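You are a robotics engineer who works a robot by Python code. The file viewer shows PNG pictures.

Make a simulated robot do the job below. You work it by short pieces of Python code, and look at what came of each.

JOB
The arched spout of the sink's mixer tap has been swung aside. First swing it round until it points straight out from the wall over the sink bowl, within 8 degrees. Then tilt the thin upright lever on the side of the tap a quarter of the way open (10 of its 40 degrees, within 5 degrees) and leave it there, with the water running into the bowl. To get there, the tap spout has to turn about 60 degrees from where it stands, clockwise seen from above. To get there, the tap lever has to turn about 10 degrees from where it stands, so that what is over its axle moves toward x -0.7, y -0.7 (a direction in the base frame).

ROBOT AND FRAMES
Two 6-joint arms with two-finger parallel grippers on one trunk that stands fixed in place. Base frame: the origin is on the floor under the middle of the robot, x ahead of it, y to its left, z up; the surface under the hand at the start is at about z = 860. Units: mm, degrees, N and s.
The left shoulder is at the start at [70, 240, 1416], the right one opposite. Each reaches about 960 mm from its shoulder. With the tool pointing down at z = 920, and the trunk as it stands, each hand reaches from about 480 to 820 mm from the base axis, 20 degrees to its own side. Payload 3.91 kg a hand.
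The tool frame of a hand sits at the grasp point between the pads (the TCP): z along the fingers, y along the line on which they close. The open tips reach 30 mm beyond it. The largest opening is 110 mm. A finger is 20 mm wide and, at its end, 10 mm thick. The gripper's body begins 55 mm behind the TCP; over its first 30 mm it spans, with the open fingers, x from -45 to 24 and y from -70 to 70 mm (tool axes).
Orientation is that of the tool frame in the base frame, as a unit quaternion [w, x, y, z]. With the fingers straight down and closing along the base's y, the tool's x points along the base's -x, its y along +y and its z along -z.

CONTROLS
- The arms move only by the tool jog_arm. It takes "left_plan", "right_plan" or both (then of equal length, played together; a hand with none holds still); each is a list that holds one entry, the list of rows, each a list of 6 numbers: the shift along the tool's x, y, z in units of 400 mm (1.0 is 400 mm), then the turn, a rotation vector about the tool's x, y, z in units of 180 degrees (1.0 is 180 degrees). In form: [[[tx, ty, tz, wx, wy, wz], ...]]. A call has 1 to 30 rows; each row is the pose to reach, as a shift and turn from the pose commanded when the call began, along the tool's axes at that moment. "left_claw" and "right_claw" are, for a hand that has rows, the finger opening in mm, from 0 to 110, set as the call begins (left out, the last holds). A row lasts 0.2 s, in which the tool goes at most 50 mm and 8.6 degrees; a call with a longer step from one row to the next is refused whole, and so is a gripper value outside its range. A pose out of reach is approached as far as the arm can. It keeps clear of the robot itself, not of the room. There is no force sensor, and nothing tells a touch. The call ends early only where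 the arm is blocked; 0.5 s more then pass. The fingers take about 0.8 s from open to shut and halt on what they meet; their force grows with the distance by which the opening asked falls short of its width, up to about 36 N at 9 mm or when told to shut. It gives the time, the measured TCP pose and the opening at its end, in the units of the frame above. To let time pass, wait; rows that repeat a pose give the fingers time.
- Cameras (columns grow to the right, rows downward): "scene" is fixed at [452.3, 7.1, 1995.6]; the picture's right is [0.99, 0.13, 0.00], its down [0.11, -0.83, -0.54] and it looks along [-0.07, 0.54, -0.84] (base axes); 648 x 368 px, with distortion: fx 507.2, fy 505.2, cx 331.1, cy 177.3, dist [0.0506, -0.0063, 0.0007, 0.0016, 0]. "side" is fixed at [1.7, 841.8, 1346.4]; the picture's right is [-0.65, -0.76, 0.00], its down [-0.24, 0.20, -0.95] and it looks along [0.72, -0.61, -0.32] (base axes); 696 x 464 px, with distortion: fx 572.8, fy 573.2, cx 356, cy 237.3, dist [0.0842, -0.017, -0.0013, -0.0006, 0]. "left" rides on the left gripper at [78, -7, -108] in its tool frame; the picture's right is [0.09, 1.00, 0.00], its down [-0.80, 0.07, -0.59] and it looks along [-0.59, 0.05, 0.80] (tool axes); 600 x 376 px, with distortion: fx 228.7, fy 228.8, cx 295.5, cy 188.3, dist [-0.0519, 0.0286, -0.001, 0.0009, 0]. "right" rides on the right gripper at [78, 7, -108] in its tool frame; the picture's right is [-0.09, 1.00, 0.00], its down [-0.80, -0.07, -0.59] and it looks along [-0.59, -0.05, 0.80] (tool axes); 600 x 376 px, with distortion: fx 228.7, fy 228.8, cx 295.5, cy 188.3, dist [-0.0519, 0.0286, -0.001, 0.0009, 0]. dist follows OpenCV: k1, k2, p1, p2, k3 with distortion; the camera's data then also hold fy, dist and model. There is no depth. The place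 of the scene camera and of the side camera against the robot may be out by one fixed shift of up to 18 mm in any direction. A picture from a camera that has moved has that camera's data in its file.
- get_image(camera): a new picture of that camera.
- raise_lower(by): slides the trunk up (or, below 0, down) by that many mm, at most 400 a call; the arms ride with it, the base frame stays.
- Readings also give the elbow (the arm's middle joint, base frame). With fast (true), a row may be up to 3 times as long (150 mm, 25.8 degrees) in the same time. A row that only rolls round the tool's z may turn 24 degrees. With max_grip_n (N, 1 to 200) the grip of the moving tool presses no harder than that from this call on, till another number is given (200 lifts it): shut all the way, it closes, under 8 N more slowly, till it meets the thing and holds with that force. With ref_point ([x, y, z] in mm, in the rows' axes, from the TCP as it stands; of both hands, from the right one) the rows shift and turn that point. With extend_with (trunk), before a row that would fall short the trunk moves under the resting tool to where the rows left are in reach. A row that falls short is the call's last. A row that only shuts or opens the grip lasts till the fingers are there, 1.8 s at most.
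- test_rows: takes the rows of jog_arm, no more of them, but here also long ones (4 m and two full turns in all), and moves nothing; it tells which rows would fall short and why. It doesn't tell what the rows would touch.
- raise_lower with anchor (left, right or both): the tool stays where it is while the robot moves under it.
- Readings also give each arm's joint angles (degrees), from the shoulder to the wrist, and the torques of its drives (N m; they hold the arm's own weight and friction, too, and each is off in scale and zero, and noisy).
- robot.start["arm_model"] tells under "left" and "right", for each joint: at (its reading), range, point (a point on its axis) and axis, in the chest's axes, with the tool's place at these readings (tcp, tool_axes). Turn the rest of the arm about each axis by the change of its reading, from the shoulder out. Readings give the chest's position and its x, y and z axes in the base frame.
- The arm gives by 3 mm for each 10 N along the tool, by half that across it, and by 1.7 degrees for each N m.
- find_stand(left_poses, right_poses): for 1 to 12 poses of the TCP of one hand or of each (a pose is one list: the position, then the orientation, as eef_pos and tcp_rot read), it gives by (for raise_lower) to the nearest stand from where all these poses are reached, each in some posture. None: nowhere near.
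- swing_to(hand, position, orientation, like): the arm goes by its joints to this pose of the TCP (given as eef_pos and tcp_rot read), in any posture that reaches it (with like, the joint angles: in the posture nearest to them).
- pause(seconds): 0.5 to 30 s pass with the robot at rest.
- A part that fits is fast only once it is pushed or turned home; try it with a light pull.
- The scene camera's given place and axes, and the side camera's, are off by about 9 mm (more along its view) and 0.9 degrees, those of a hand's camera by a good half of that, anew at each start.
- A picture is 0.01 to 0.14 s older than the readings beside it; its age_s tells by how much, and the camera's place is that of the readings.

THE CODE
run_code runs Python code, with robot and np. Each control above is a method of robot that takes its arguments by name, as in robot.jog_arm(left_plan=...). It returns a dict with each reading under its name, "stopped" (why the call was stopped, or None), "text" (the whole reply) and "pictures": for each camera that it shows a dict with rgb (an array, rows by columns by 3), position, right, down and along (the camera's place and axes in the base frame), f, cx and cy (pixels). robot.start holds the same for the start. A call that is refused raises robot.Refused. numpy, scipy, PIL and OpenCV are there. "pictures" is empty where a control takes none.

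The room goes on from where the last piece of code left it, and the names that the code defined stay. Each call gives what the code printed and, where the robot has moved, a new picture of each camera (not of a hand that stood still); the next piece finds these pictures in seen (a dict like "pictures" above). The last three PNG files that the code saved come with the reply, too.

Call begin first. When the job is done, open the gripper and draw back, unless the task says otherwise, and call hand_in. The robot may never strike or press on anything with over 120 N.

Request:
begin()

```text
The code runs in /workdir/runs/start0.
clock: 0.0
left_eef_pos: [724.1, 240.5, 1100.5]
left_tcp_rot: [0.0, 0.0, 1.0, 0.0]
left_opening: 110.1
left_joint angles: [47.7, 0.0, 0.0, 68.2, 0.0, -115.8, 0.0]
left_joint torques: [23.48, -0.37, 0.48, 7.66, 0.04, 0.06, 0.04]
left_elbow: [387.7, 239.7, 1154.9]
right_eef_pos: [725.4, -238.7, 1101.2]
right_tcp_rot: [0.001, 0.001, 1.0, 0.001]
right_opening: 110.1
right_joint angles: [47.8, 0.0, 0.0, 68.2, 0.0, -115.8, 0.0]
right_joint torques: [25.21, -1.53, 1.28, 7.4, 0.39, 0.16, 0.15]
right_elbow: [384.8, -237.4, 1155.9]
trunk travel left (down, up): [-911.0, 29.0]
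chest position: [6.4, -0.4, 1415.7]
chest axes: [[1.0, 0.0, -0.0041], [0.0, 1.0, 0.0], [0.0041, 0.0, 1.0]]
at 0 s; pictures: scene, right, left, side
```

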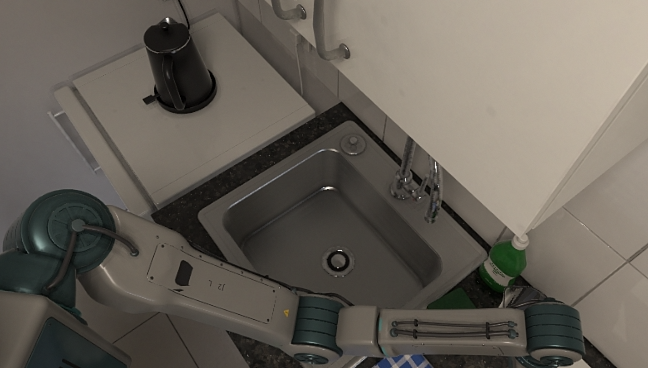

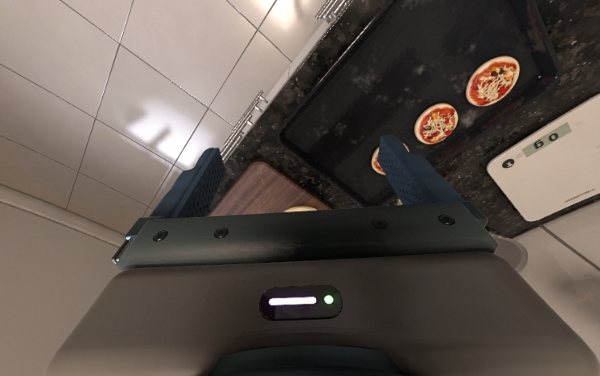

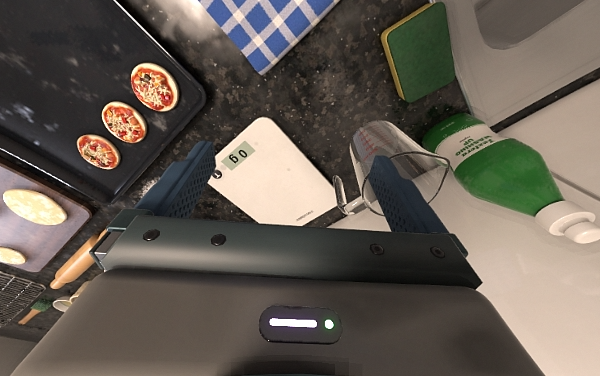

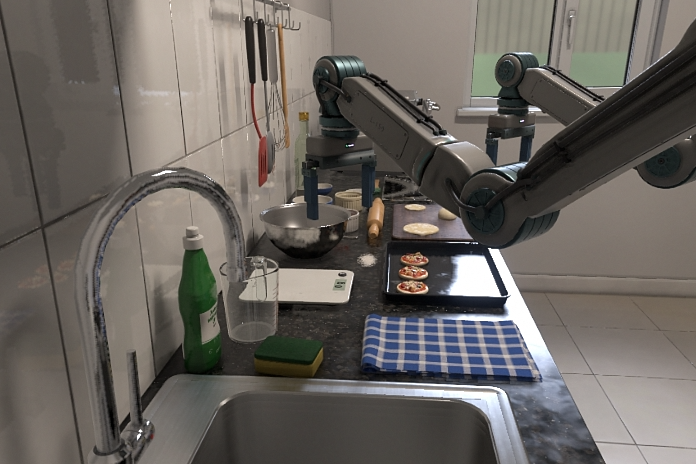

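```python
import numpy as np, cv2, json
from PIL import Image
np.set_printoptions(precision=4, suppress=True, linewidth=160)
S=robot.start
for k,v in S.items():
    if k not in('pictures','text'): print(k,v)
for c,p in S['pictures'].items():
    print(c,{k:v for k,v in p.items() if k!='rgb'})
def crop(p,box,s,name):
    im=Image.fromarray(p['rgb']).crop(box); im=im.resize((im.width*s,im.height*s),Image.BICUBIC); im.save(name)
P0=S['pictures']
crop(P0['scene'],(340,110,500,260),6,'a.png')
crop(P0['side'],(40,150,300,464),3,'b.png')
crop(P0['scene'],(0,0,648,368),2,'c.png')
```

```text
stopped None
clock 0.0
left_eef_pos [724.1, 240.5, 1100.5]
left_tcp_rot [0.0, 0.0, 1.0, 0.0]
left_opening 110.1
left_joint angles [47.7, 0.0, 0.0, 68.2, 0.0, -115.8, 0.0]
left_joint torques [23.48, -0.37, 0.48, 7.66, 0.04, 0.06, 0.04]
left_elbow [387.7, 239.7, 1154.9]
right_eef_pos [725.4, -238.7, 1101.2]
right_tcp_rot [0.001, 0.001, 1.0, 0.001]
right_opening 110.1
right_joint angles [47.8, 0.0, 0.0, 68.2, 0.0, -115.8, 0.0]
right_joint torques [25.21, -1.53, 1.28, 7.4, 0.39, 0.16, 0.15]
right_elbow [384.8, -237.4, 1155.9]
trunk travel left (down, up) [-911.0, 29.0]
chest position [6.4, -0.4, 1415.7]
chest axes [[1.0, 0.0, -0.0041], [0.0, 1.0, 0.0], [0.0041, 0.0, 1.0]]
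arm_model {'left': {'at': [47.74, 0.02, 0.0, 68.22, 0.04, -115.77, 0.05], 'range': [[-66.0, 170.0], [-23.0, 147.0], [0.0, 0.0], [2.0, 144.0], [-164.0, 164.0], [-115.0, 115.0], [-172.0, 172.0]], 'point': [[64.2, 165.8, 1.0], [64.2, 240.0, 1.0], [155.6, 240.0, -81.4], [382.1, 240.1, -258.6], [494.3, 240.1, -225.7], [714.0, 240.2, -117.7], [714.4, 240.2, -172.7]], 'axis': [[0.0, -1.0, 0.0], [0.6694, 0.0, 0.7429], [0.0, 0.0, 0.0], [0.0003, -1.0, -0.0003], [-0.8973, -0.0001, -0.4415], [0.0, -1.0, 0.0003], [-0.0075, 0.0003, 1.0]], 'slides': [False, False, False, False, False, False, False], 'tcp': [715.4, 240.1, -307.7], 'tool_axes': [[-1.0, -0.0008, -0.0075], [-0.0008, 1.0, -0.0003], [0.0075, -0.0003, -1.0]]}, 'right': {'at': [47.8, 0.0, 0.0, 68.2, 0.0, -115.77, 0.0], 'range': [[-66.0, 170.0], [-23.0, 147.0], [0.0, 0.0], [2.0, 144.0], [-164.0, 164.0], [-115.0, 115.0], [-172.0, 172.0]], 'point': [[64.2, -165.8, 1.0], [64.2, -240.0, 1.0], [155.6, -240.0, -81.3], [382.4, -240.1, -258.3], [494.6, -240.1, -225.3], [714.2, -240.1, -117.1], [714.6, -240.1, -172.1]], 'axis': [[0.0, -1.0, 0.0], [-0.6686, 0.0, -0.7436], [0.0, 0.0, 0.0], [0.0, -1.0, 0.0], [0.897, 0.0, 0.4421], [-0.0001, -1.0, 0.0001], [0.0081, -0.0001, -1.0]], 'slides': [False, False, False, False, False, False, False], 'tcp': [715.7, -240.1, -307.1], 'tool_axes': [[-1.0, 0.0001, -0.0081], [0.0001, 1.0, -0.0001], [0.0081, -0.0001, -1.0]]}}
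scene {'position': array([ 452.3,    7.1, 1995.6]), 'right': array([0.991, 0.134, 0.   ]), 'down': array([ 0.1124, -0.831 , -0.5447]), 'along': array([-0.073 ,  0.5398, -0.8386]), 'f': 507.2, 'cx': 331.1, 'cy': 177.3, 'fy': 505.2, 'dist': array([ 0.0506, -0.0063,  0.0007,  0.0016,  0.    ]), 'model': 'radial', 'age_s': 0.023}
right {'position': array([ 647.5, -231.6, 1210.9]), 'right': array([0.0865, 0.9962, 0.0014]), 'down': array([ 0.801 , -0.0704,  0.5945]), 'along': array([ 0.5924, -0.0503, -0.8041]), 'f': 228.7, 'cx': 295.5, 'cy': 188.3, 'fy': 228.8, 'dist': array([-0.0519,  0.0286, -0.001 ,  0.0009,  0.    ]), 'model': 'radial', 'age_s': 0.021}
left {'position': array([ 646.6,  233.8, 1210.7]), 'right': array([-0.0872,  0.9961, -0.001 ]), 'down': array([0.801 , 0.0707, 0.5944]), 'along': array([ 0.5923,  0.051 , -0.8041]), 'f': 228.7, 'cx': 295.5, 'cy': 188.3, 'fy': 228.8, 'dist': array([-0.0519,  0.0286, -0.001 ,  0.0009,  0.    ]), 'model': 'radial', 'age_s': 0.032}
side {'position': array([   1.7,  841.8, 1346.4]), 'right': array([-0.6465, -0.7629,  0.    ]), 'down': array([-0.2407,  0.204 , -0.9489]), 'along': array([ 0.7239, -0.6135, -0.3155]), 'f': 572.8, 'cx': 356.0, 'cy': 237.3, 'fy': 573.2, 'dist': array([ 0.0842, -0.017 , -0.0013, -0.0006,  0.    ]), 'model': 'radial', 'age_s': 0.038}
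at 0 s; pictures: a.png, b.png, c.png
```

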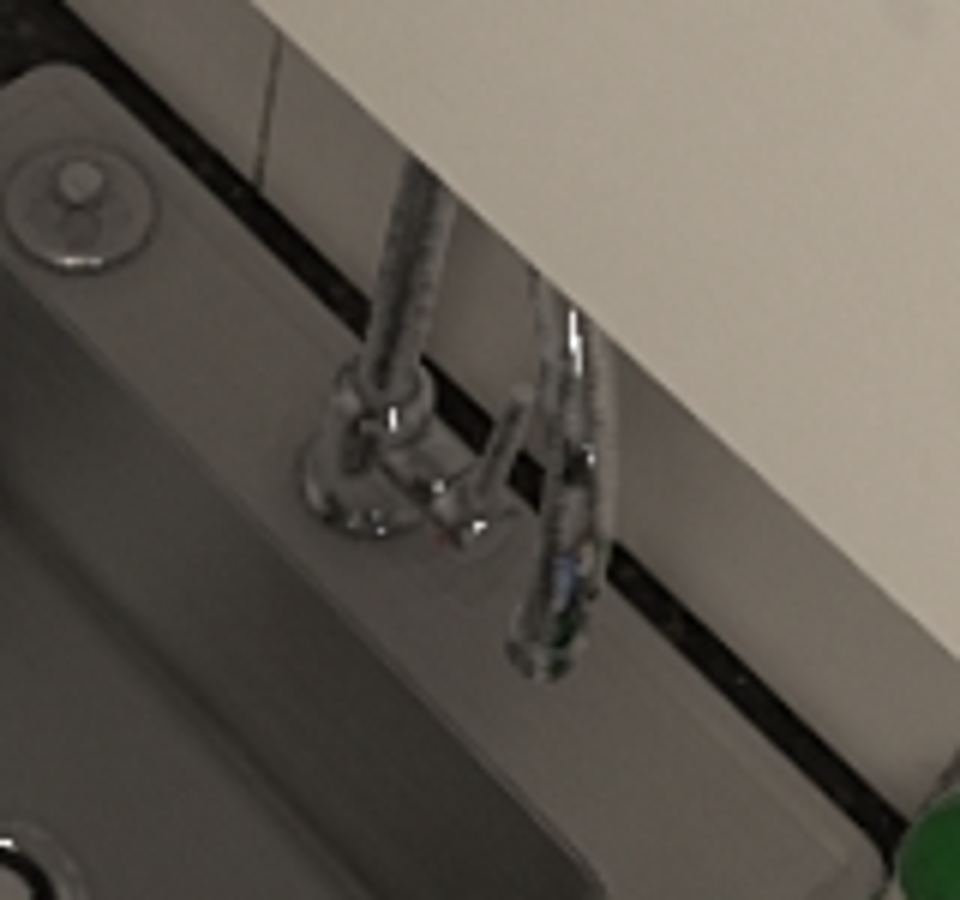

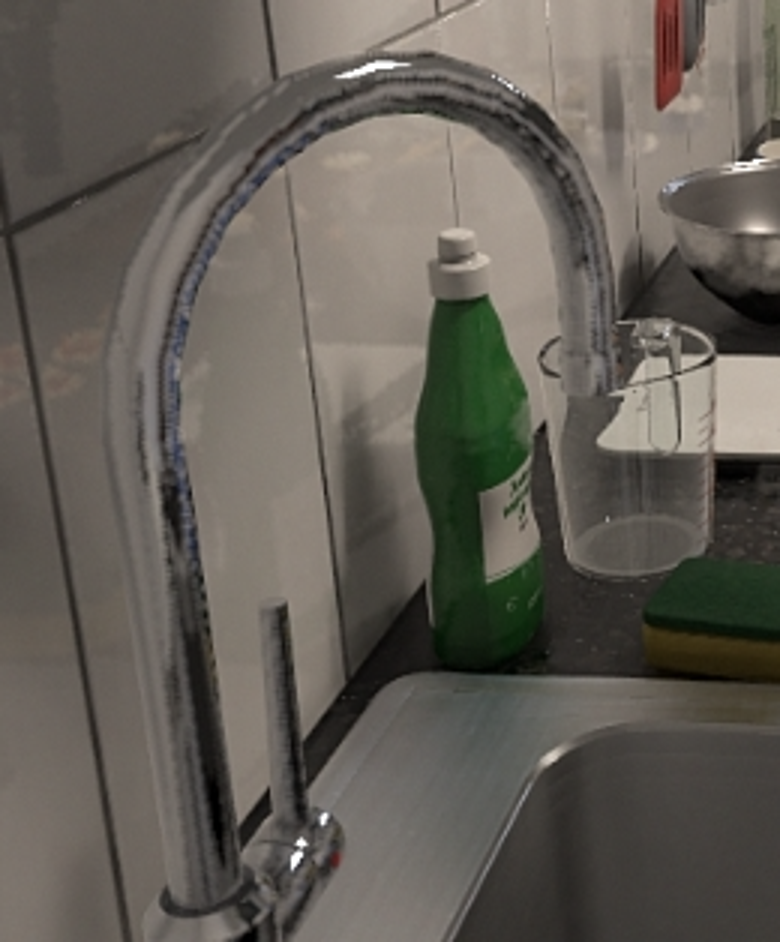

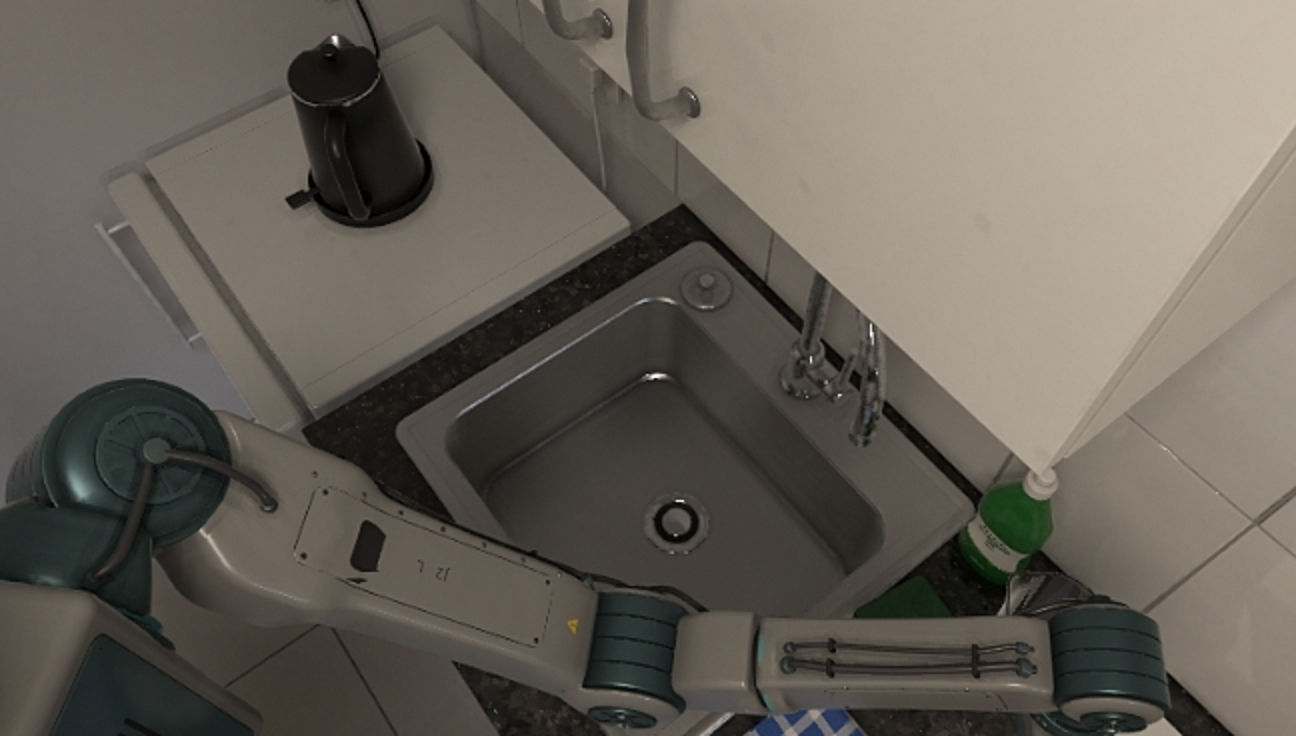

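```python
def Kd(p): return np.array([[p['f'],0,p['cx']],[0,p.get('fy',p['f']),p['cy']],[0,0,1.]]),np.array(p['dist'],float)
def Rc(p):
    R=np.array([p['right'],p['down'],p['along']],float); U,_,V=np.linalg.svd(R); return U@V
def ray(p,u,v):
    K,d=Kd(p); x=cv2.undistortPointsIter(np.array([[[u,v]]],float),K,d,None,None,(3,100,1e-10))[0,0]
    r=Rc(p).T@np.array([x[0],x[1],1]); return np.array(p['position'],float),r/np.linalg.norm(r)
def proj(p,X):
    K,d=Kd(p); X=np.atleast_2d(np.array(X,float)); Y=(X-np.array(p['position']))@Rc(p).T
    return cv2.projectPoints(Y,np.zeros(3),np.zeros(3),K,d)[0][:,0]
def onz(p,u,v,z):
    o,r=ray(p,u,v); return o+r*(z-o[2])/r[2]
def tri(obs):
    A=np.zeros((3,3));b=np.zeros(3);rs=[ray(*o) for o in obs]
    for o,r in rs:
        M=np.eye(3)-np.outer(r,r);A+=M;b+=M@o
    X=np.linalg.solve(A,b); return X,[round(float(np.linalg.norm(np.cross(X-o,r))),1) for o,r in rs]
sc,sd=P0['scene'],P0['side']
A=lambda u,v:(sc,340+(u+.5)/6-.5,110+(v+.5)/6-.5)
B=lambda u,v:(sd,40+(u+.5)/3-.5,150+(v+.5)/3-.5)
C=lambda u,v:(sc,(u+.5)/2-.5,(v+.5)/2-.5)
print('spout tip',tri([A(542,660),B(590,392)]))
print('lever top',tri([A(524,392),B(274,603)]))
print('lever root',tri([A(483,492),B(291,820)]))
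print('collar',tri([A(387,388),B(207,895)]))
print('red',tri([A(440,537),B(337,858)]))
print('bottle top',tri([C(1043,478),B(457,233)]))
for n,q in dict(base=A(365,480),wall1=C(683,204),wall2=C(1220,735),rimA=C(700,241),rimB=C(975,510),rimC=C(395,432),cnt=C(303,430),drain=C(676,522)).items():
    print(n,onz(*q,860))
print(onz(*B(400,675),860), onz(*B(240,835),860),onz(*B(545,425),860),onz(*B(672,250),860))
```

```text
spout tip (array([ 589.6983,  529.7908, 1072.63  ]), [4.6, 4.6])
lever top (array([ 583.8462,  665.4924, 1030.7316]), [1.6, 1.6])
lever root (array([579.8869, 671.4078, 945.1173]), [0.2, 0.2])
collar (array([538.9875, 710.9337, 956.7365]), [2.2, 2.2])
red (array([566.5893, 659.3946, 929.1971]), [2.1, 2.1])
bottle top (array([ 764.4282,  501.8711, 1092.0798]), [5.8, 5.8])
base [538.8703 724.2327 860.    ]
wall1 [ 347.3017 1006.8735  860.    ]
wall2 [999.0144 342.047  860.    ]
rimA [380.2758 940.1554 860.    ]
rimB [756.5522 566.9641 860.    ]
rimC [ 32.446  576.9159 860.    ]
cnt [-83.2627 564.5124 860.    ]
drain [401.4949 501.8943 860.    ]
[785.6589 549.6717 860.    ] [707.1974 655.9442 860.    ] [1026.6355  341.6941  860.    ] [1310.0526   65.4013  860.    ]
at 0 s; pictures: none, as the robot has not moved
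```

```python
from scipy.spatial.transform import Rotation as Ro, Slerp
from scipy.optimize import least_squares
def q2R(q): return Ro.from_quat([q[1],q[2],q[3],q[0]]).as_matrix()
def R2q(R):
    q=Ro.from_matrix(R).as_quat(); return [float(q[3]),float(q[0]),float(q[1]),float(q[2])]
def toolR(az,pitch,roll=0):
    a,p=np.radians([az,pitch]); z=np.array([np.cos(a)*np.cos(p),np.sin(a)*np.cos(p),-np.sin(p)])
    y=np.array([-np.sin(a),np.cos(a),0]); x=np.cross(y,z)
    return np.column_stack([x,y,z])@Ro.from_euler('z',roll,degrees=True).as_matrix()
M=S['arm_model']['left']
last=S
def fk(q,st=None):
    st=st or last
    T=np.eye(4); pts=[]
    for i in range(7):
        p=np.array(M['point'][i]); pts.append(T[:3,:3]@p+T[:3,3])
        a=np.array(M['axis'][i])
        if np.linalg.norm(a)<.5: continue
        R=Ro.from_rotvec(a/np.linalg.norm(a)*np.radians(q[i]-M['at'][i])).as_matrix()
        D=np.eye(4);D[:3,:3]=R;D[:3,3]=p-R@p; T=T@D
    Ca=np.array(st['chest axes']).T; c=np.array(st['chest position'])
    tcp=Ca@(T[:3,:3]@np.array(M['tcp'])+T[:3,3])+c
    return tcp,Ca@T[:3,:3]@np.array(M['tool_axes']).T,[Ca@p+c for p in pts]
def ik(P,R,q0):
    idx=[0,1,3,4,5,6]; rg=np.array(M['range'])[idx]
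    def full(x): q=np.zeros(7);q[idx]=x;return q
    def f(x):
        t,r,_=fk(full(x)); return np.r_[t-P,300*Ro.from_matrix(r@R.T).as_rotvec()]
    s=least_squares(f,np.clip(np.array(q0)[idx],rg[:,0]+.01,rg[:,1]-.01),bounds=(rg[:,0],rg[:,1]))
    return full(s.x),np.linalg.norm(s.fun)
def preview(poses,q=None):
    q=np.array(last['left_joint angles']) if q is None else q
    for P,R in poses:
        q,e=ik(np.array(P,float),R,q); pts=fk(q)[2]
        print(np.round(P),np.round(q),'err',round(e,1),'elbow',np.round(pts[3]),'wrist',np.round(pts[5]))
    return q
print(fk(S['left_joint angles'])[:2])
cmdP=np.array(S['left_eef_pos']);cmdR=q2R(S['left_tcp_rot'])
def interp(P0_,R0_,way,ds=25,da=5):
    out=[]
    for P,R in way:
        P=np.array(P,float); rv=Ro.from_matrix(R0_.T@R).as_rotvec()
        n=max(1,int(np.ceil(max(np.linalg.norm(P-P0_)/ds,np.degrees(np.linalg.norm(rv))/da))))
        for i in range(1,n+1): out.append((P0_+(P-P0_)*i/n,R0_@Ro.from_rotvec(rv*i/n).as_matrix()))
        P0_,R0_=P,R
    return out
def torows(poses,P0_,R0_):
    return [[float(x) for x in np.r_[R0_.T@(P-P0_)/400,Ro.from_matrix(R0_.T@R).as_rotvec()/np.pi]] for P,R in poses]
way=[((640,260,1130),toolR(15,60)),((490,380,1130),toolR(60,30))]
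ps=interp(cmdP,cmdR,way,30,6); print(len(ps))
q=preview(ps)
print(robot.test_rows(left_plan=[torows(ps,cmdP,cmdR)])['text'])
print('spout');
for az,pt in((75,25),(60,25)):
    preview([((590,530,1100),toolR(az,pt)),((500,527,1100),toolR(az-15,pt)),((406,579,1100),toolR(az-30,pt))],q)
print('lever')
for az,pt in((75,25),(90,25),(75,10),(60,15),(80,40)):
    preview([((582,668,1010),toolR(az,pt))],q)
```

```text
(array([ 720.2036,  239.5785, 1104.4967]), array([[-1.    ,  0.    ,  0.0018],
       [ 0.    ,  1.    ,  0.0001],
       [-0.0018,  0.0001, -1.    ]]))
15
[ 710.  244. 1105.] [  44.    0.    0.   75.   -1. -114.    2.] err 0.0 elbow [ 370.  241. 1136.] wrist [ 694.  241. 1295.]
[ 696.  247. 1110.] [  40.    0.    0.   83.   -2. -113.    4.] err 0.0 elbow [ 351.  241. 1117.] wrist [ 664.  241. 1297.]
[ 682.  250. 1115.] [  37.    0.    0.   90.   -3. -112.    6.] err 0.0 elbow [ 333.  241. 1100.] wrist [ 634.  241. 1299.]
[ 668.  254. 1120.] [  34.   -0.    0.   96.   -4. -110.    8.] err 0.0 elbow [ 314.  239. 1086.] wrist [ 604.  240. 1299.]
[ 654.  257. 1125.] [  30.   -0.    0.  102.   -6. -107.    9.] err 0.0 elbow [ 294.  237. 1072.] wrist [ 576.  238. 1297.]
[ 640.  260. 1130.] [  27.   -1.    0.  107.   -8. -104.   11.] err 0.0 elbow [ 274.  234. 1060.] wrist [ 548.  235. 1295.]
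[ 623.  273. 1130.] [  24.   -1.    0.  111.  -13. -103.   13.] err 0.0 elbow [ 256.  233. 1050.] wrist [ 527.  235. 1289.]
[ 607.  287. 1130.] [  21.   -1.    0.  114.  -17. -101.   16.] err 0.0 elbow [ 238.  232. 1042.] wrist [ 506.  234. 1283.]
[ 590.  300. 1130.] [ 19.  -1.   0. 117. -22. -99.  18.] err 0.0 elbow [ 220.  230. 1034.] wrist [ 488.  233. 1276.]
[ 573.  313. 1130.] [ 16.  -2.   0. 119. -27. -97.  21.] err 0.0 elbow [ 202.  229. 1028.] wrist [ 471.  233. 1268.]
[ 557.  327. 1130.] [ 13.  -2.   0. 121. -31. -95.  24.] err 0.0 elbow [ 184.  228. 1022.] wrist [ 455.  233. 1260.]
[ 540.  340. 1130.] [ 11.  -2.   0. 123. -36. -93.  28.] err 0.0 elbow [ 167.  227. 1018.] wrist [ 441.  233. 1252.]
[ 523.  353. 1130.] [  8.  -2.   0. 124. -40. -91.  32.] err 0.0 elbow [ 150.  229. 1014.] wrist [ 428.  234. 1243.]
[ 507.  367. 1130.] [  6.  -1.   0. 125. -45. -90.  36.] err 0.0 elbow [ 134.  231. 1011.] wrist [ 417.  235. 1234.]
[ 490.  380. 1130.] [  4.  -1.   0. 126. -49. -89.  41.] err 0.0 elbow [ 119.  236. 1009.] wrist [ 408.  238. 1225.]
every row is in reach
spout
[ 590  530 1100] [ 18.  19.   0.  96. -43. -89.  63.] err 0.0 elbow [ 208.  370. 1052.] wrist [ 545.  364. 1180.]
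[ 500  527 1100] [ -2.  31.   0. 117. -27. -86.  64.] err 0.0 elbow [  80.  454. 1066.] wrist [ 414.  378. 1180.]
[ 406  579 1100] [-48.  90.   0. 126. -11. -78. 125.] err 4.7 elbow [  84.  650. 1402.] wrist [ 287.  454. 1177.]
[ 590  530 1100] [ 12.  24.   0. 103. -31. -80.  58.] err 0.0 elbow [ 167.  405. 1053.] wrist [ 504.  381. 1180.]
[ 500  527 1100] [ -9.  42.   0. 120. -16. -74.  67.] err 0.0 elbow [  41.  514. 1113.] wrist [ 378.  405. 1180.]
[ 406  579 1100] [-52.  90.   0. 123. -24. -67. 126.] err 34.1 elbow [  83.  650. 1401.] wrist [ 275.  470. 1154.]
lever
[ 582  668 1010] [ 15.  31.   0.  77. -32. -72.  77.] err 0.0 elbow [ 181.  451. 1082.] wrist [ 537.  502. 1090.]
[ 582  668 1010] [ 22.  27.   0.  69. -39. -83.  83.] err 0.0 elbow [ 228.  428. 1087.] wrist [ 582.  496. 1090.]
[ 582  668 1010] [ 14.  28.   0.  73. -53. -67.  87.] err 0.0 elbow [ 179.  429. 1069.] wrist [ 534.  487. 1043.]
[ 582  668 1010] [  7.  34.   0.  81. -39. -56.  80.] err 0.0 elbow [ 133.  466. 1080.] wrist [ 490.  509. 1059.]
[ 582  668 1010] [ 19.  34.   0.  76. -16. -82.  73.] err 0.0 elbow [ 202.  466. 1101.] wrist [ 557.  525. 1132.]
at 0 s; pictures: scene, side
```

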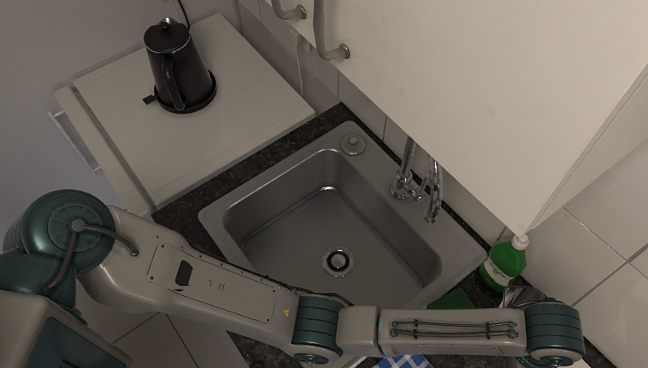

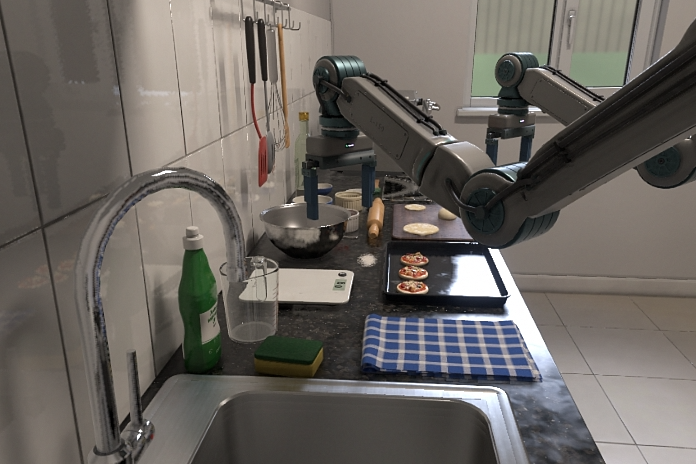

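```python
log=[]
def go(way,ds=25,da=5,hold=0,**kw):
    global cmdP,cmdR,last
    ps=interp(cmdP,cmdR,way,ds,da); ps+= [ps[-1]]*hold
    while ps:
        ch,ps=ps[:30],ps[30:]
        r=robot.jog_arm(left_plan=[torows(ch,cmdP,cmdR)],**kw); last=r
        cmdP,cmdR=ch[-1]
        P=np.array(r['left_eef_pos']);R=q2R(r['left_tcp_rot'])
        print('t',r['clock'],'stopped',r['stopped'],'pos',P,'dP',np.round(P-cmdP,1),'dR',np.round(np.degrees(Ro.from_matrix(R@cmdR.T).as_rotvec()),2),'open',r['left_opening'])
        print('  q',r['left_joint angles'],'tau',r['left_joint torques'],'elbow',r['left_elbow'],'chest',r['chest position'])
        if r['stopped']:
            print(r['text']); break
    return r
r=go(way,30,6,hold=1)
print(r['text'])
```

```text
t 4.5 stopped None pos [ 488.6  378.7 1132.3] dP [-1.4 -1.3  2.3] dR [-0.03  0.17 -0.11] open 110.1
  q [3.9, -1.0, 0.0, 127.2, -49.4, -89.6, 40.3] tau [8.3, -0.48, 0.66, 6.92, -0.47, 0.62, 0.01] elbow [118.7, 235.1, 1007.6] chest [4.1, 1.2, 1416.4]
clock: 4.5
left_eef_pos: [488.6, 378.7, 1132.3]
left_tcp_rot: [0.432, -0.432, 0.751, 0.25]
left_opening: 110.1
left_joint angles: [3.9, -1.0, 0.0, 127.2, -49.4, -89.6, 40.3]
left_joint torques: [8.3, -0.48, 0.66, 6.92, -0.47, 0.62, 0.01]
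left_elbow: [118.7, 235.1, 1007.6]
right_eef_pos: [725.2, -239.0, 1101.0]
right_tcp_rot: [0.0, 0.001, 1.0, 0.001]
right_opening: 110.1
right_joint angles: [47.9, 0.0, 0.0, 67.8, 0.0, -115.6, 0.0]
right_joint torques: [24.65, -0.67, 0.76, 6.32, 0.43, 0.11, 0.16]
right_elbow: [387.0, -241.5, 1156.8]
left joints allow a turn about the tool's z of: [210.0, -130.0]
trunk travel left (down, up): [-911.0, 29.0]
chest position: [4.1, 1.2, 1416.4]
chest axes: [[1.0, 0.0, -0.0032], [0.0, 1.0, 0.0], [0.0032, 0.0, 1.0]]
at 4 s; pictures: scene, left, side
```

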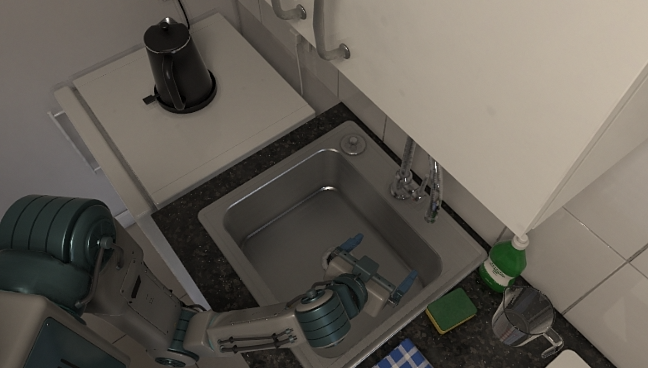

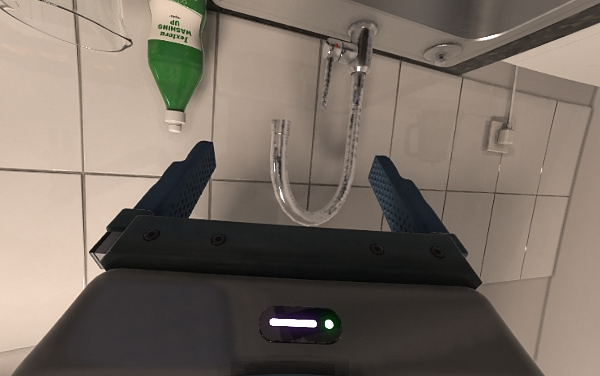

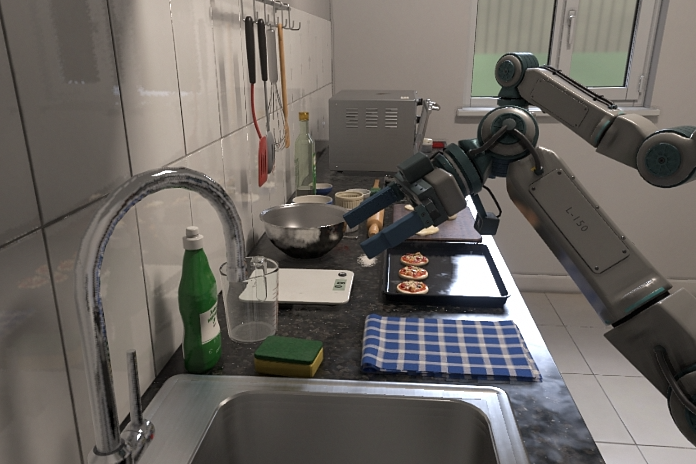

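```python
P1=dict(seen)
crop(P1['left'],(255,10,395,235),5,'a.png')
crop(P1['side'],(320,120,520,280),5,'b.png')
crop(P1['scene'],(300,210,440,330),6,'c.png')
print(P1['left']['position'])
print(proj(P1['left'],[(589.7,529.8,1072.6),(583.8,665.5,1030.7),(579.9,671.4,945),(539,711,956.7)]))
P=np.array(last['left_eef_pos']);R=q2R(last['left_tcp_rot'])
tips=[P+R@np.array([0,s*60,30]) for s in(1,-1)]
print((proj(P1['side'],tips)+.5-[320,120])*5,(proj(P1['scene'],tips)+.5-[300,210])*6,proj(P1['left'],tips))
```

```text
[ 427.2  260.  1121.7]
[[284.1381 125.2134]
 [325.7347 115.3657]
 [332.8623  68.4004]
 [359.3932  80.5857]]
[[286.5792 702.7648]
 [191.4252 546.5259]] [[360.8928 201.6175]
 [681.9186 423.1643]] [[379.5048 163.1186]
 [207.8112 149.6168]]
at 4 s; pictures: a.png, b.png, c.png
```

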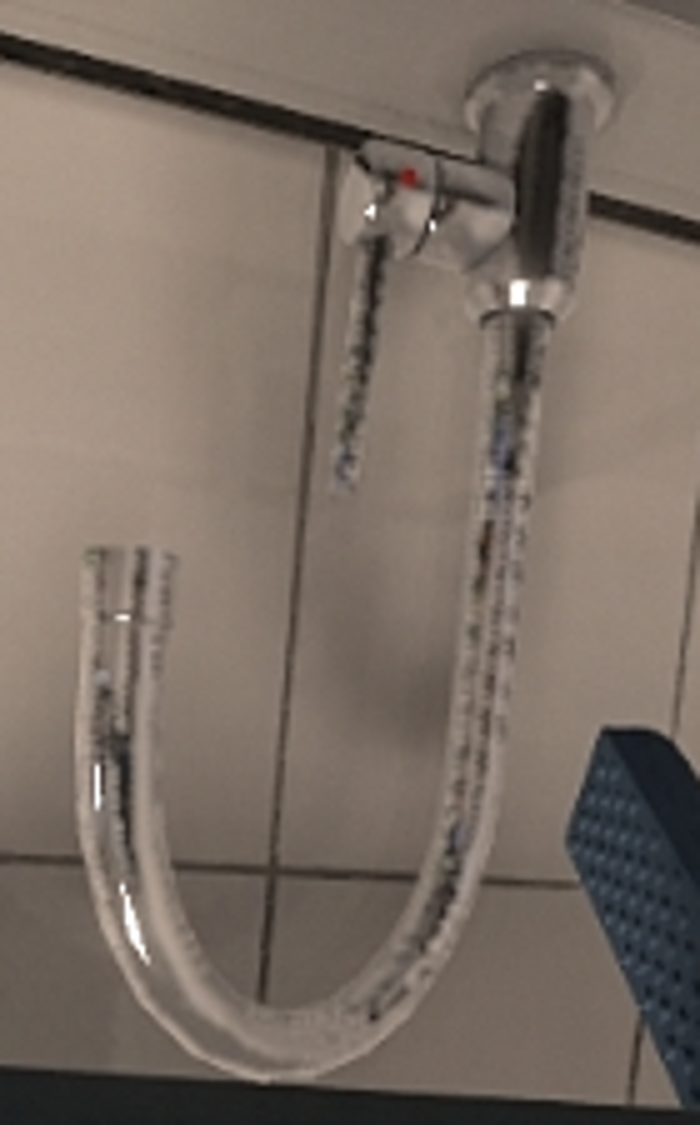

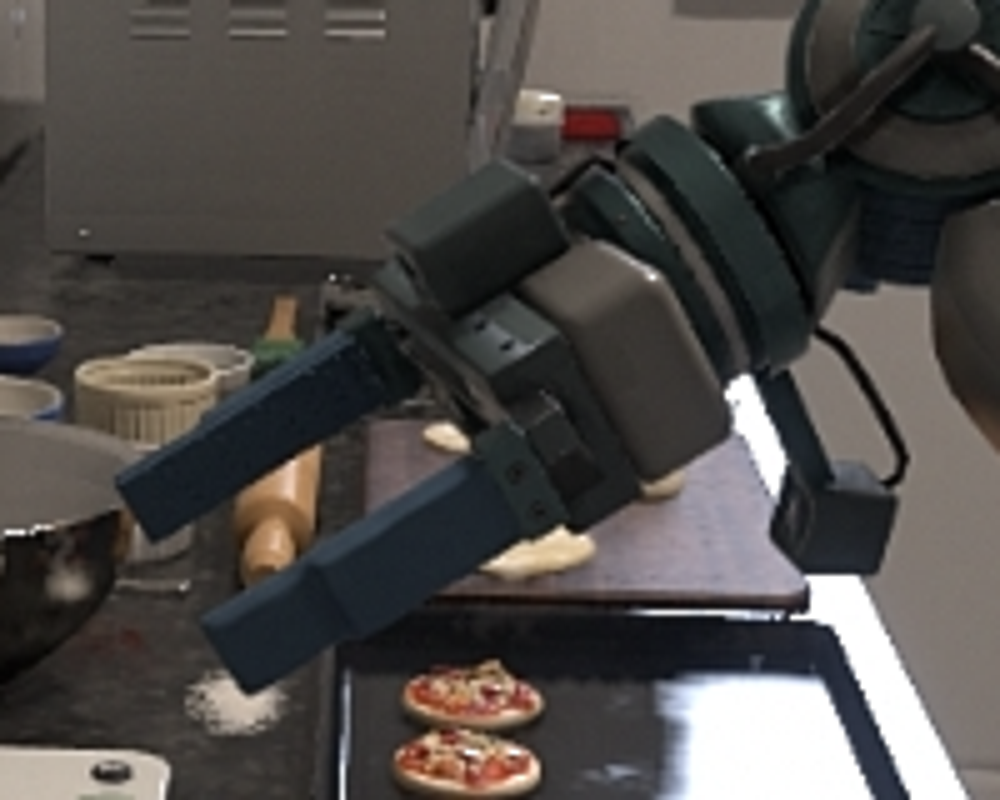

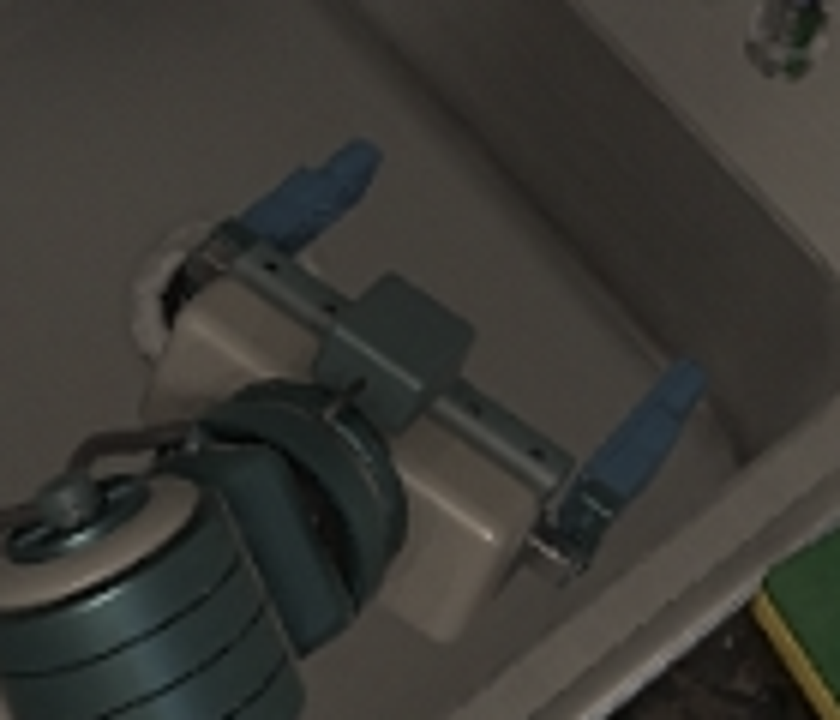

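```python
st1=last
print('jug',onz(P1['scene'],527,308,1000),'sponge',onz(P1['scene'],451,310,890))
way=[((420,500,1080),toolR(60,38))]
preview(interp(cmdP,cmdR,way,40,8))
r=go(way,25,5,hold=2)
st2=last
```

```text
jug [ 791.9954  392.575  1000.    ] sponge [665.0364 406.8828 890.    ]
[ 472.  410. 1118.] [  1.   8.   0. 127. -41. -93.  46.] err 0.0 elbow [  98.  299. 1012.] wrist [ 392.  270. 1218.]
[ 455.  440. 1105.] [ -2.  18.   0. 128. -31. -96.  53.] err 0.0 elbow [  73.  367. 1026.] wrist [ 376.  304. 1211.]
[ 438.  470. 1092.] [ -7.  28.   0. 128. -21. -98.  62.] err 0.0 elbow [  47.  435. 1056.] wrist [ 361.  337. 1204.]
[ 420.  500. 1080.] [-12.  39.   0. 128. -12. -96.  72.] err 0.0 elbow [  22.  500. 1102.] wrist [ 345.  370. 1197.]
t 6.4 stopped None pos [ 419.5  498.4 1079.7] dP [-0.5 -1.6 -0.3] dR [ 0.12  0.3  -0.04] open 110.1
  q [-12.9, 40.3, 0.0, 129.0, -11.1, -96.9, 73.3] tau [4.24, 12.75, 0.67, 5.93, -0.58, 0.21, 0.09] elbow [17.4, 505.9, 1108.9] chest [4.0, 1.7, 1416.4]
at 6 s; pictures: scene, left, side
```

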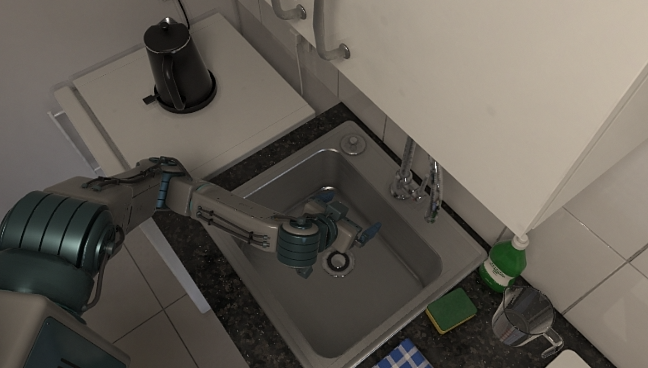

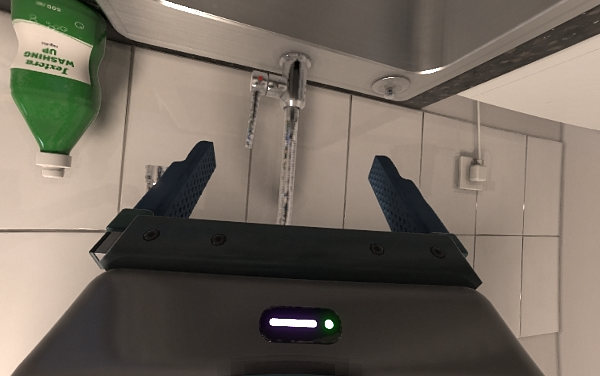

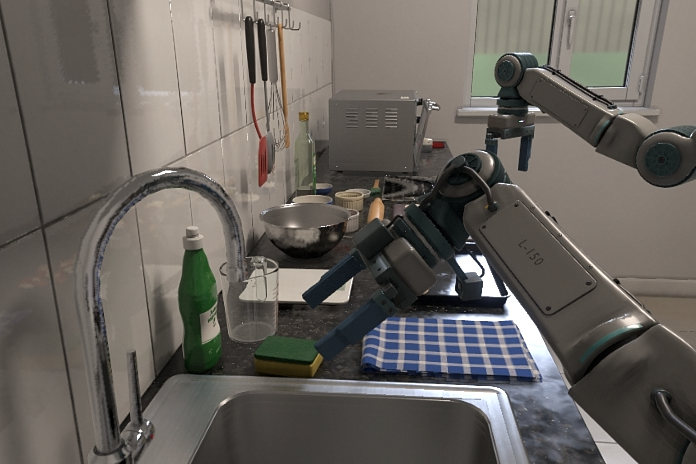

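```python
P2=dict(seen)
way=[((480,430,1090),toolR(70,35)),((575,420,1090),toolR(85,32))]
preview(interp(cmdP,cmdR,way,60,12))
r=go(way,25,5,hold=2)
st3=last
P3={c:robot.get_image(camera=c)['pictures'][c] for c in('left','side','scene')}
crop(P2['left'],(130,40,330,230),5,'a.png')
crop(P3['left'],(220,10,400,230),5,'b.png')
```

```text
[ 450.  465. 1085.] [ -3.  23.   0. 125. -27. -99.  60.] err 0.0 elbow [  71.  399. 1038.] wrist [ 386.  327. 1198.]
[ 480.  430. 1090.] [  4.  10.   0. 120. -42. -99.  55.] err 0.0 elbow [ 117.  311. 1016.] wrist [ 427.  284. 1199.]
[ 528.  425. 1090.] [ 13.   5.   0. 109. -50. -99.  58.] err 0.0 elbow [ 176.  279. 1023.] wrist [ 493.  270. 1195.]
[ 575.  420. 1090.] [  21.    3.    0.   97.  -57. -101.   64.] err 0.0 elbow [ 233.  260. 1042.] wrist [ 561.  259. 1191.]
t 8.8 stopped None pos [ 572.7  419.9 1092.6] dP [-2.3 -0.1  2.6] dR [-0.08 -0.   -0.01] open 110.1
  q [20.2, 3.0, 0.0, 98.8, -56.2, -101.3, 63.0] tau [15.04, 2.03, 0.64, 7.12, -0.56, 0.54, 0.09] elbow [228.7, 260.8, 1042.2] chest [4.2, 1.5, 1416.5]
at 9 s; pictures: scene, left, side, a.png, b.png
```

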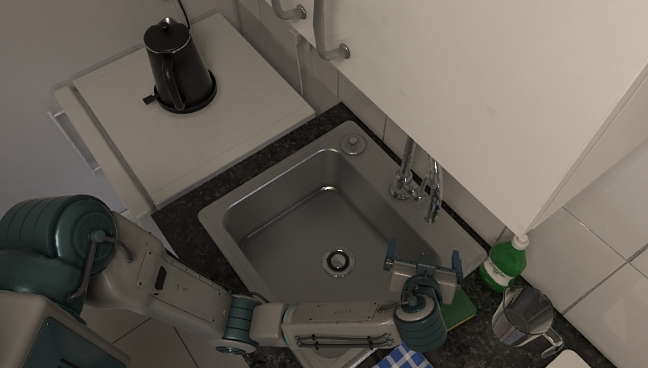

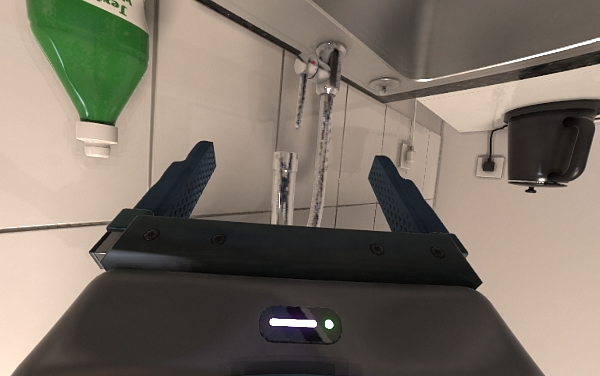

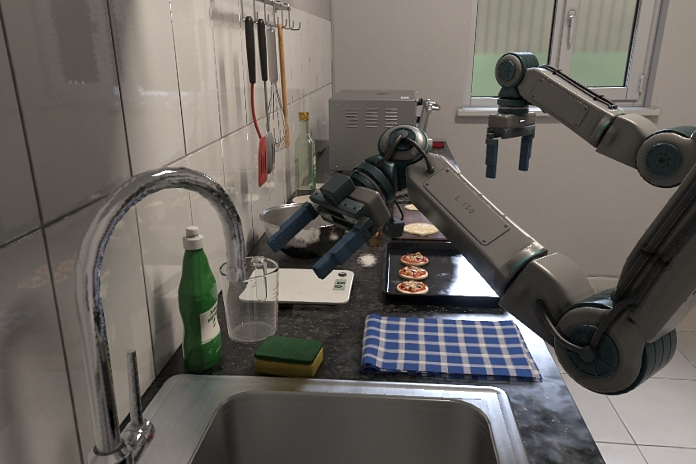

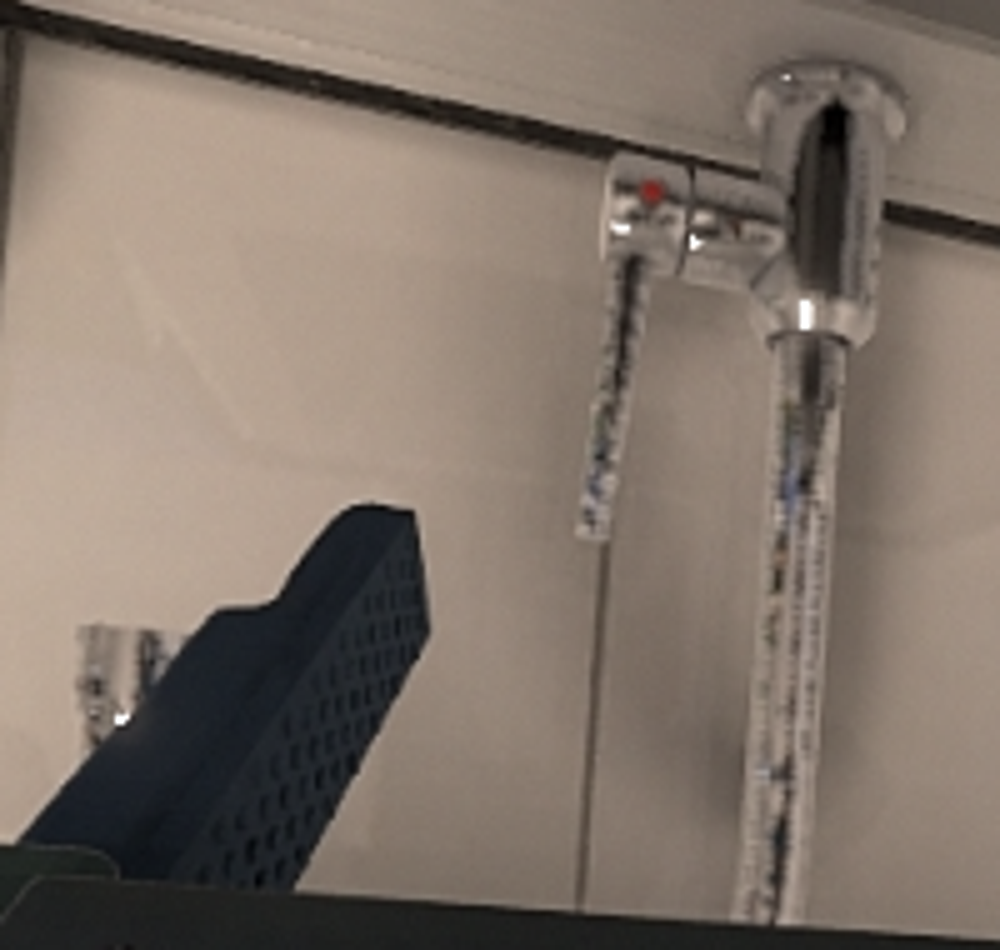

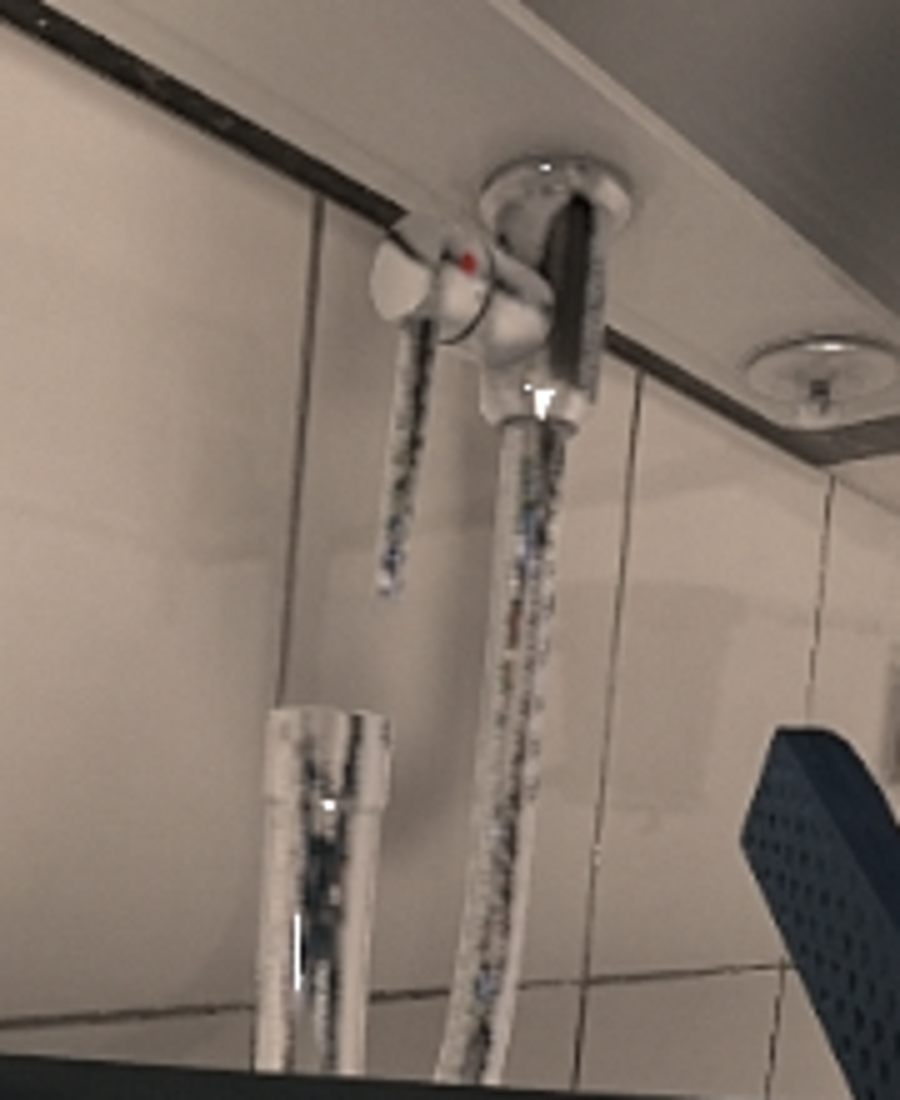

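```python
def mk(p,x0,y0,s): return lambda u,v:(p,x0+(u+.5)/s-.5,y0+(v+.5)/s-.5)
L1=mk(P1['left'],255,10,5);L2=mk(P2['left'],130,40,5);L3=mk(P3['left'],220,10,5)
F=dict(tip=[L1(130,553),L2(138,630),L3(330,715)],
 levtop=[L1(344,490),L2(591,538),L3(389,596)],
 levroot=[L1(375,238),L2(634,258),L3(420,318)],
 red=[L1(408,177),L2(652,192),L3(467,263)],
 collar=[L1(518,320),L2(810,343),L3(538,428)],
 base=[L1(540,100),L2(826,115),L3(556,205)],
 plug=[(P1['left'],441,57),(P2['left'],390.5,91),L3(819,405)],
 bottle=[(P1['left'],174.5,131),(P2['left'],53,176),(P3['left'],96.5,156)])
for k,o in F.items(): print(k,*tri(o))
# wall/counter junction
for o in (L1(0,57),L1(330,145),L1(699,240),L2(20,30),L2(600,163),L2(990,246),L3(0,20),L3(320,198),L3(640,370),L3(820,467)):
    X=onz(*o,860); print(X,X[0]+X[1])
```

```text
tip [ 589.1868  518.2595 1067.1809] [1.1, 0.9, 0.3]
levtop [ 585.5968  653.5731 1018.7259] [1.0, 0.5, 1.0]
levroot [583.2536 660.2771 928.8072] [0.8, 0.3, 0.5]
red [569.3559 649.4401 915.4501] [0.3, 0.3, 0.0]
collar [539.9945 700.3271 947.0073] [0.6, 0.6, 0.1]
base [539.8058 700.5939 869.3145] [0.4, 0.3, 0.4]
plug [402.8086 829.7616 881.7844] [1.5, 1.2, 2.6]
bottle [ 766.6606  492.0407 1084.4983] [1.5, 1.3, 0.6]
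[726.1553 621.0307 860.    ] 1347.1859106739792
[630.6261 720.0717 860.    ] 1350.6977857876946
[496.785  850.9487 860.    ] 1347.7337293058617
[773.5891 572.4698 860.    ] 1346.0588796535872
[642.9102 710.5744 860.    ] 1353.4846438304005
[526.5123 824.3875 860.    ] 1350.8998488287398
[713.2736 632.6319 860.    ] 1345.9054697307172
[626.0464 723.379  860.    ] 1349.4254550533599
[481.0592 866.5619 860.    ] 1347.6210502251736
[349.329  994.5658 860.    ] 1343.8947864973782
at 9 s; pictures: none, as the robot has not moved
```

```python
AX=np.array([539.9,700.5]);RAD=188.7;A0=-74.9
def sp(a,z=1097): return np.array([AX[0]+RAD*np.cos(np.radians(a)),AX[1]+RAD*np.sin(np.radians(a)),z])
def spose(a,back=5):
    s=(a-A0)/(-135-A0); R=toolR(97-27*s,20); return sp(a)-back*R[:,2],R
pre=spose(A0,65)
q=preview([pre]+[spose(a) for a in np.linspace(A0,-135,7)]+[spose(-135,50),spose(-135,90)])
r=go([pre],20,4,hold=2,left_claw=70)
p=robot.get_image(camera='left')['pictures']['left']
print(proj(p,[sp(A0,1067),sp(A0,1097)]))
```

```text
[ 597.  458. 1119.] [  28.    5.    0.   84.  -69. -103.   71.] err 0.0 elbow [ 278.  276. 1066.] wrist [ 618.  280. 1184.]
[ 590.  514. 1099.] [  26.   11.    0.   82.  -62. -101.   74.] err 0.0 elbow [ 265.  323. 1066.] wrist [ 611.  336. 1164.]
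[ 557.  508. 1099.] [  20.   12.    0.   92.  -60. -100.   70.] err 0.0 elbow [ 223.  328. 1047.] wrist [ 565.  329. 1164.]
[ 524.  508. 1099.] [ 13.  14.   0. 101. -57. -99.  68.] err 0.0 elbow [ 181.  341. 1035.] wrist [ 517.  329. 1164.]
[ 491.  514. 1099.] [  7.  17.   0. 108. -52. -98.  67.] err 0.0 elbow [ 136.  364. 1032.] wrist [ 470.  336. 1164.]
[ 459.  525. 1099.] [  0.  23.   0. 115. -46. -97.  68.] err 0.0 elbow [  91.  401. 1040.] wrist [ 425.  350. 1164.]
[ 430.  541. 1099.] [ -7.  31.   0. 120. -38. -96.  73.] err 0.0 elbow [  46.  452. 1066.] wrist [ 383.  369. 1164.]
[ 405.  563. 1099.] [-15.  42.   0. 123. -30. -95.  81.] err 0.0 elbow [   7.  515. 1117.] wrist [ 344.  395. 1164.]
[ 390.  523. 1114.] [-15.  35.   0. 129. -36. -98.  74.] err 0.0 elbow [   2.  475. 1086.] wrist [ 329.  355. 1179.]
[ 378.  488. 1128.] [-14.  26.   0. 134. -43. -98.  66.] err 0.0 elbow [  -1.  423. 1056.] wrist [ 316.  320. 1193.]
t 10.5 stopped None pos [ 596.6  457.4 1122. ] dP [ 0.1 -0.3  2.8] dR [0.03 0.11 0.2 ] open 70.0
  q [27.5, 5.0, 0.0, 86.3, -69.1, -103.8, 69.5] tau [18.05, 2.09, 0.84, 7.47, -0.84, 0.38, 0.08] elbow [275.0, 275.2, 1061.8] chest [4.6, 1.5, 1416.4]
[[298.0756  95.5289]
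 [294.9285 134.6248]]
at 11 s; pictures: scene, left, side
```

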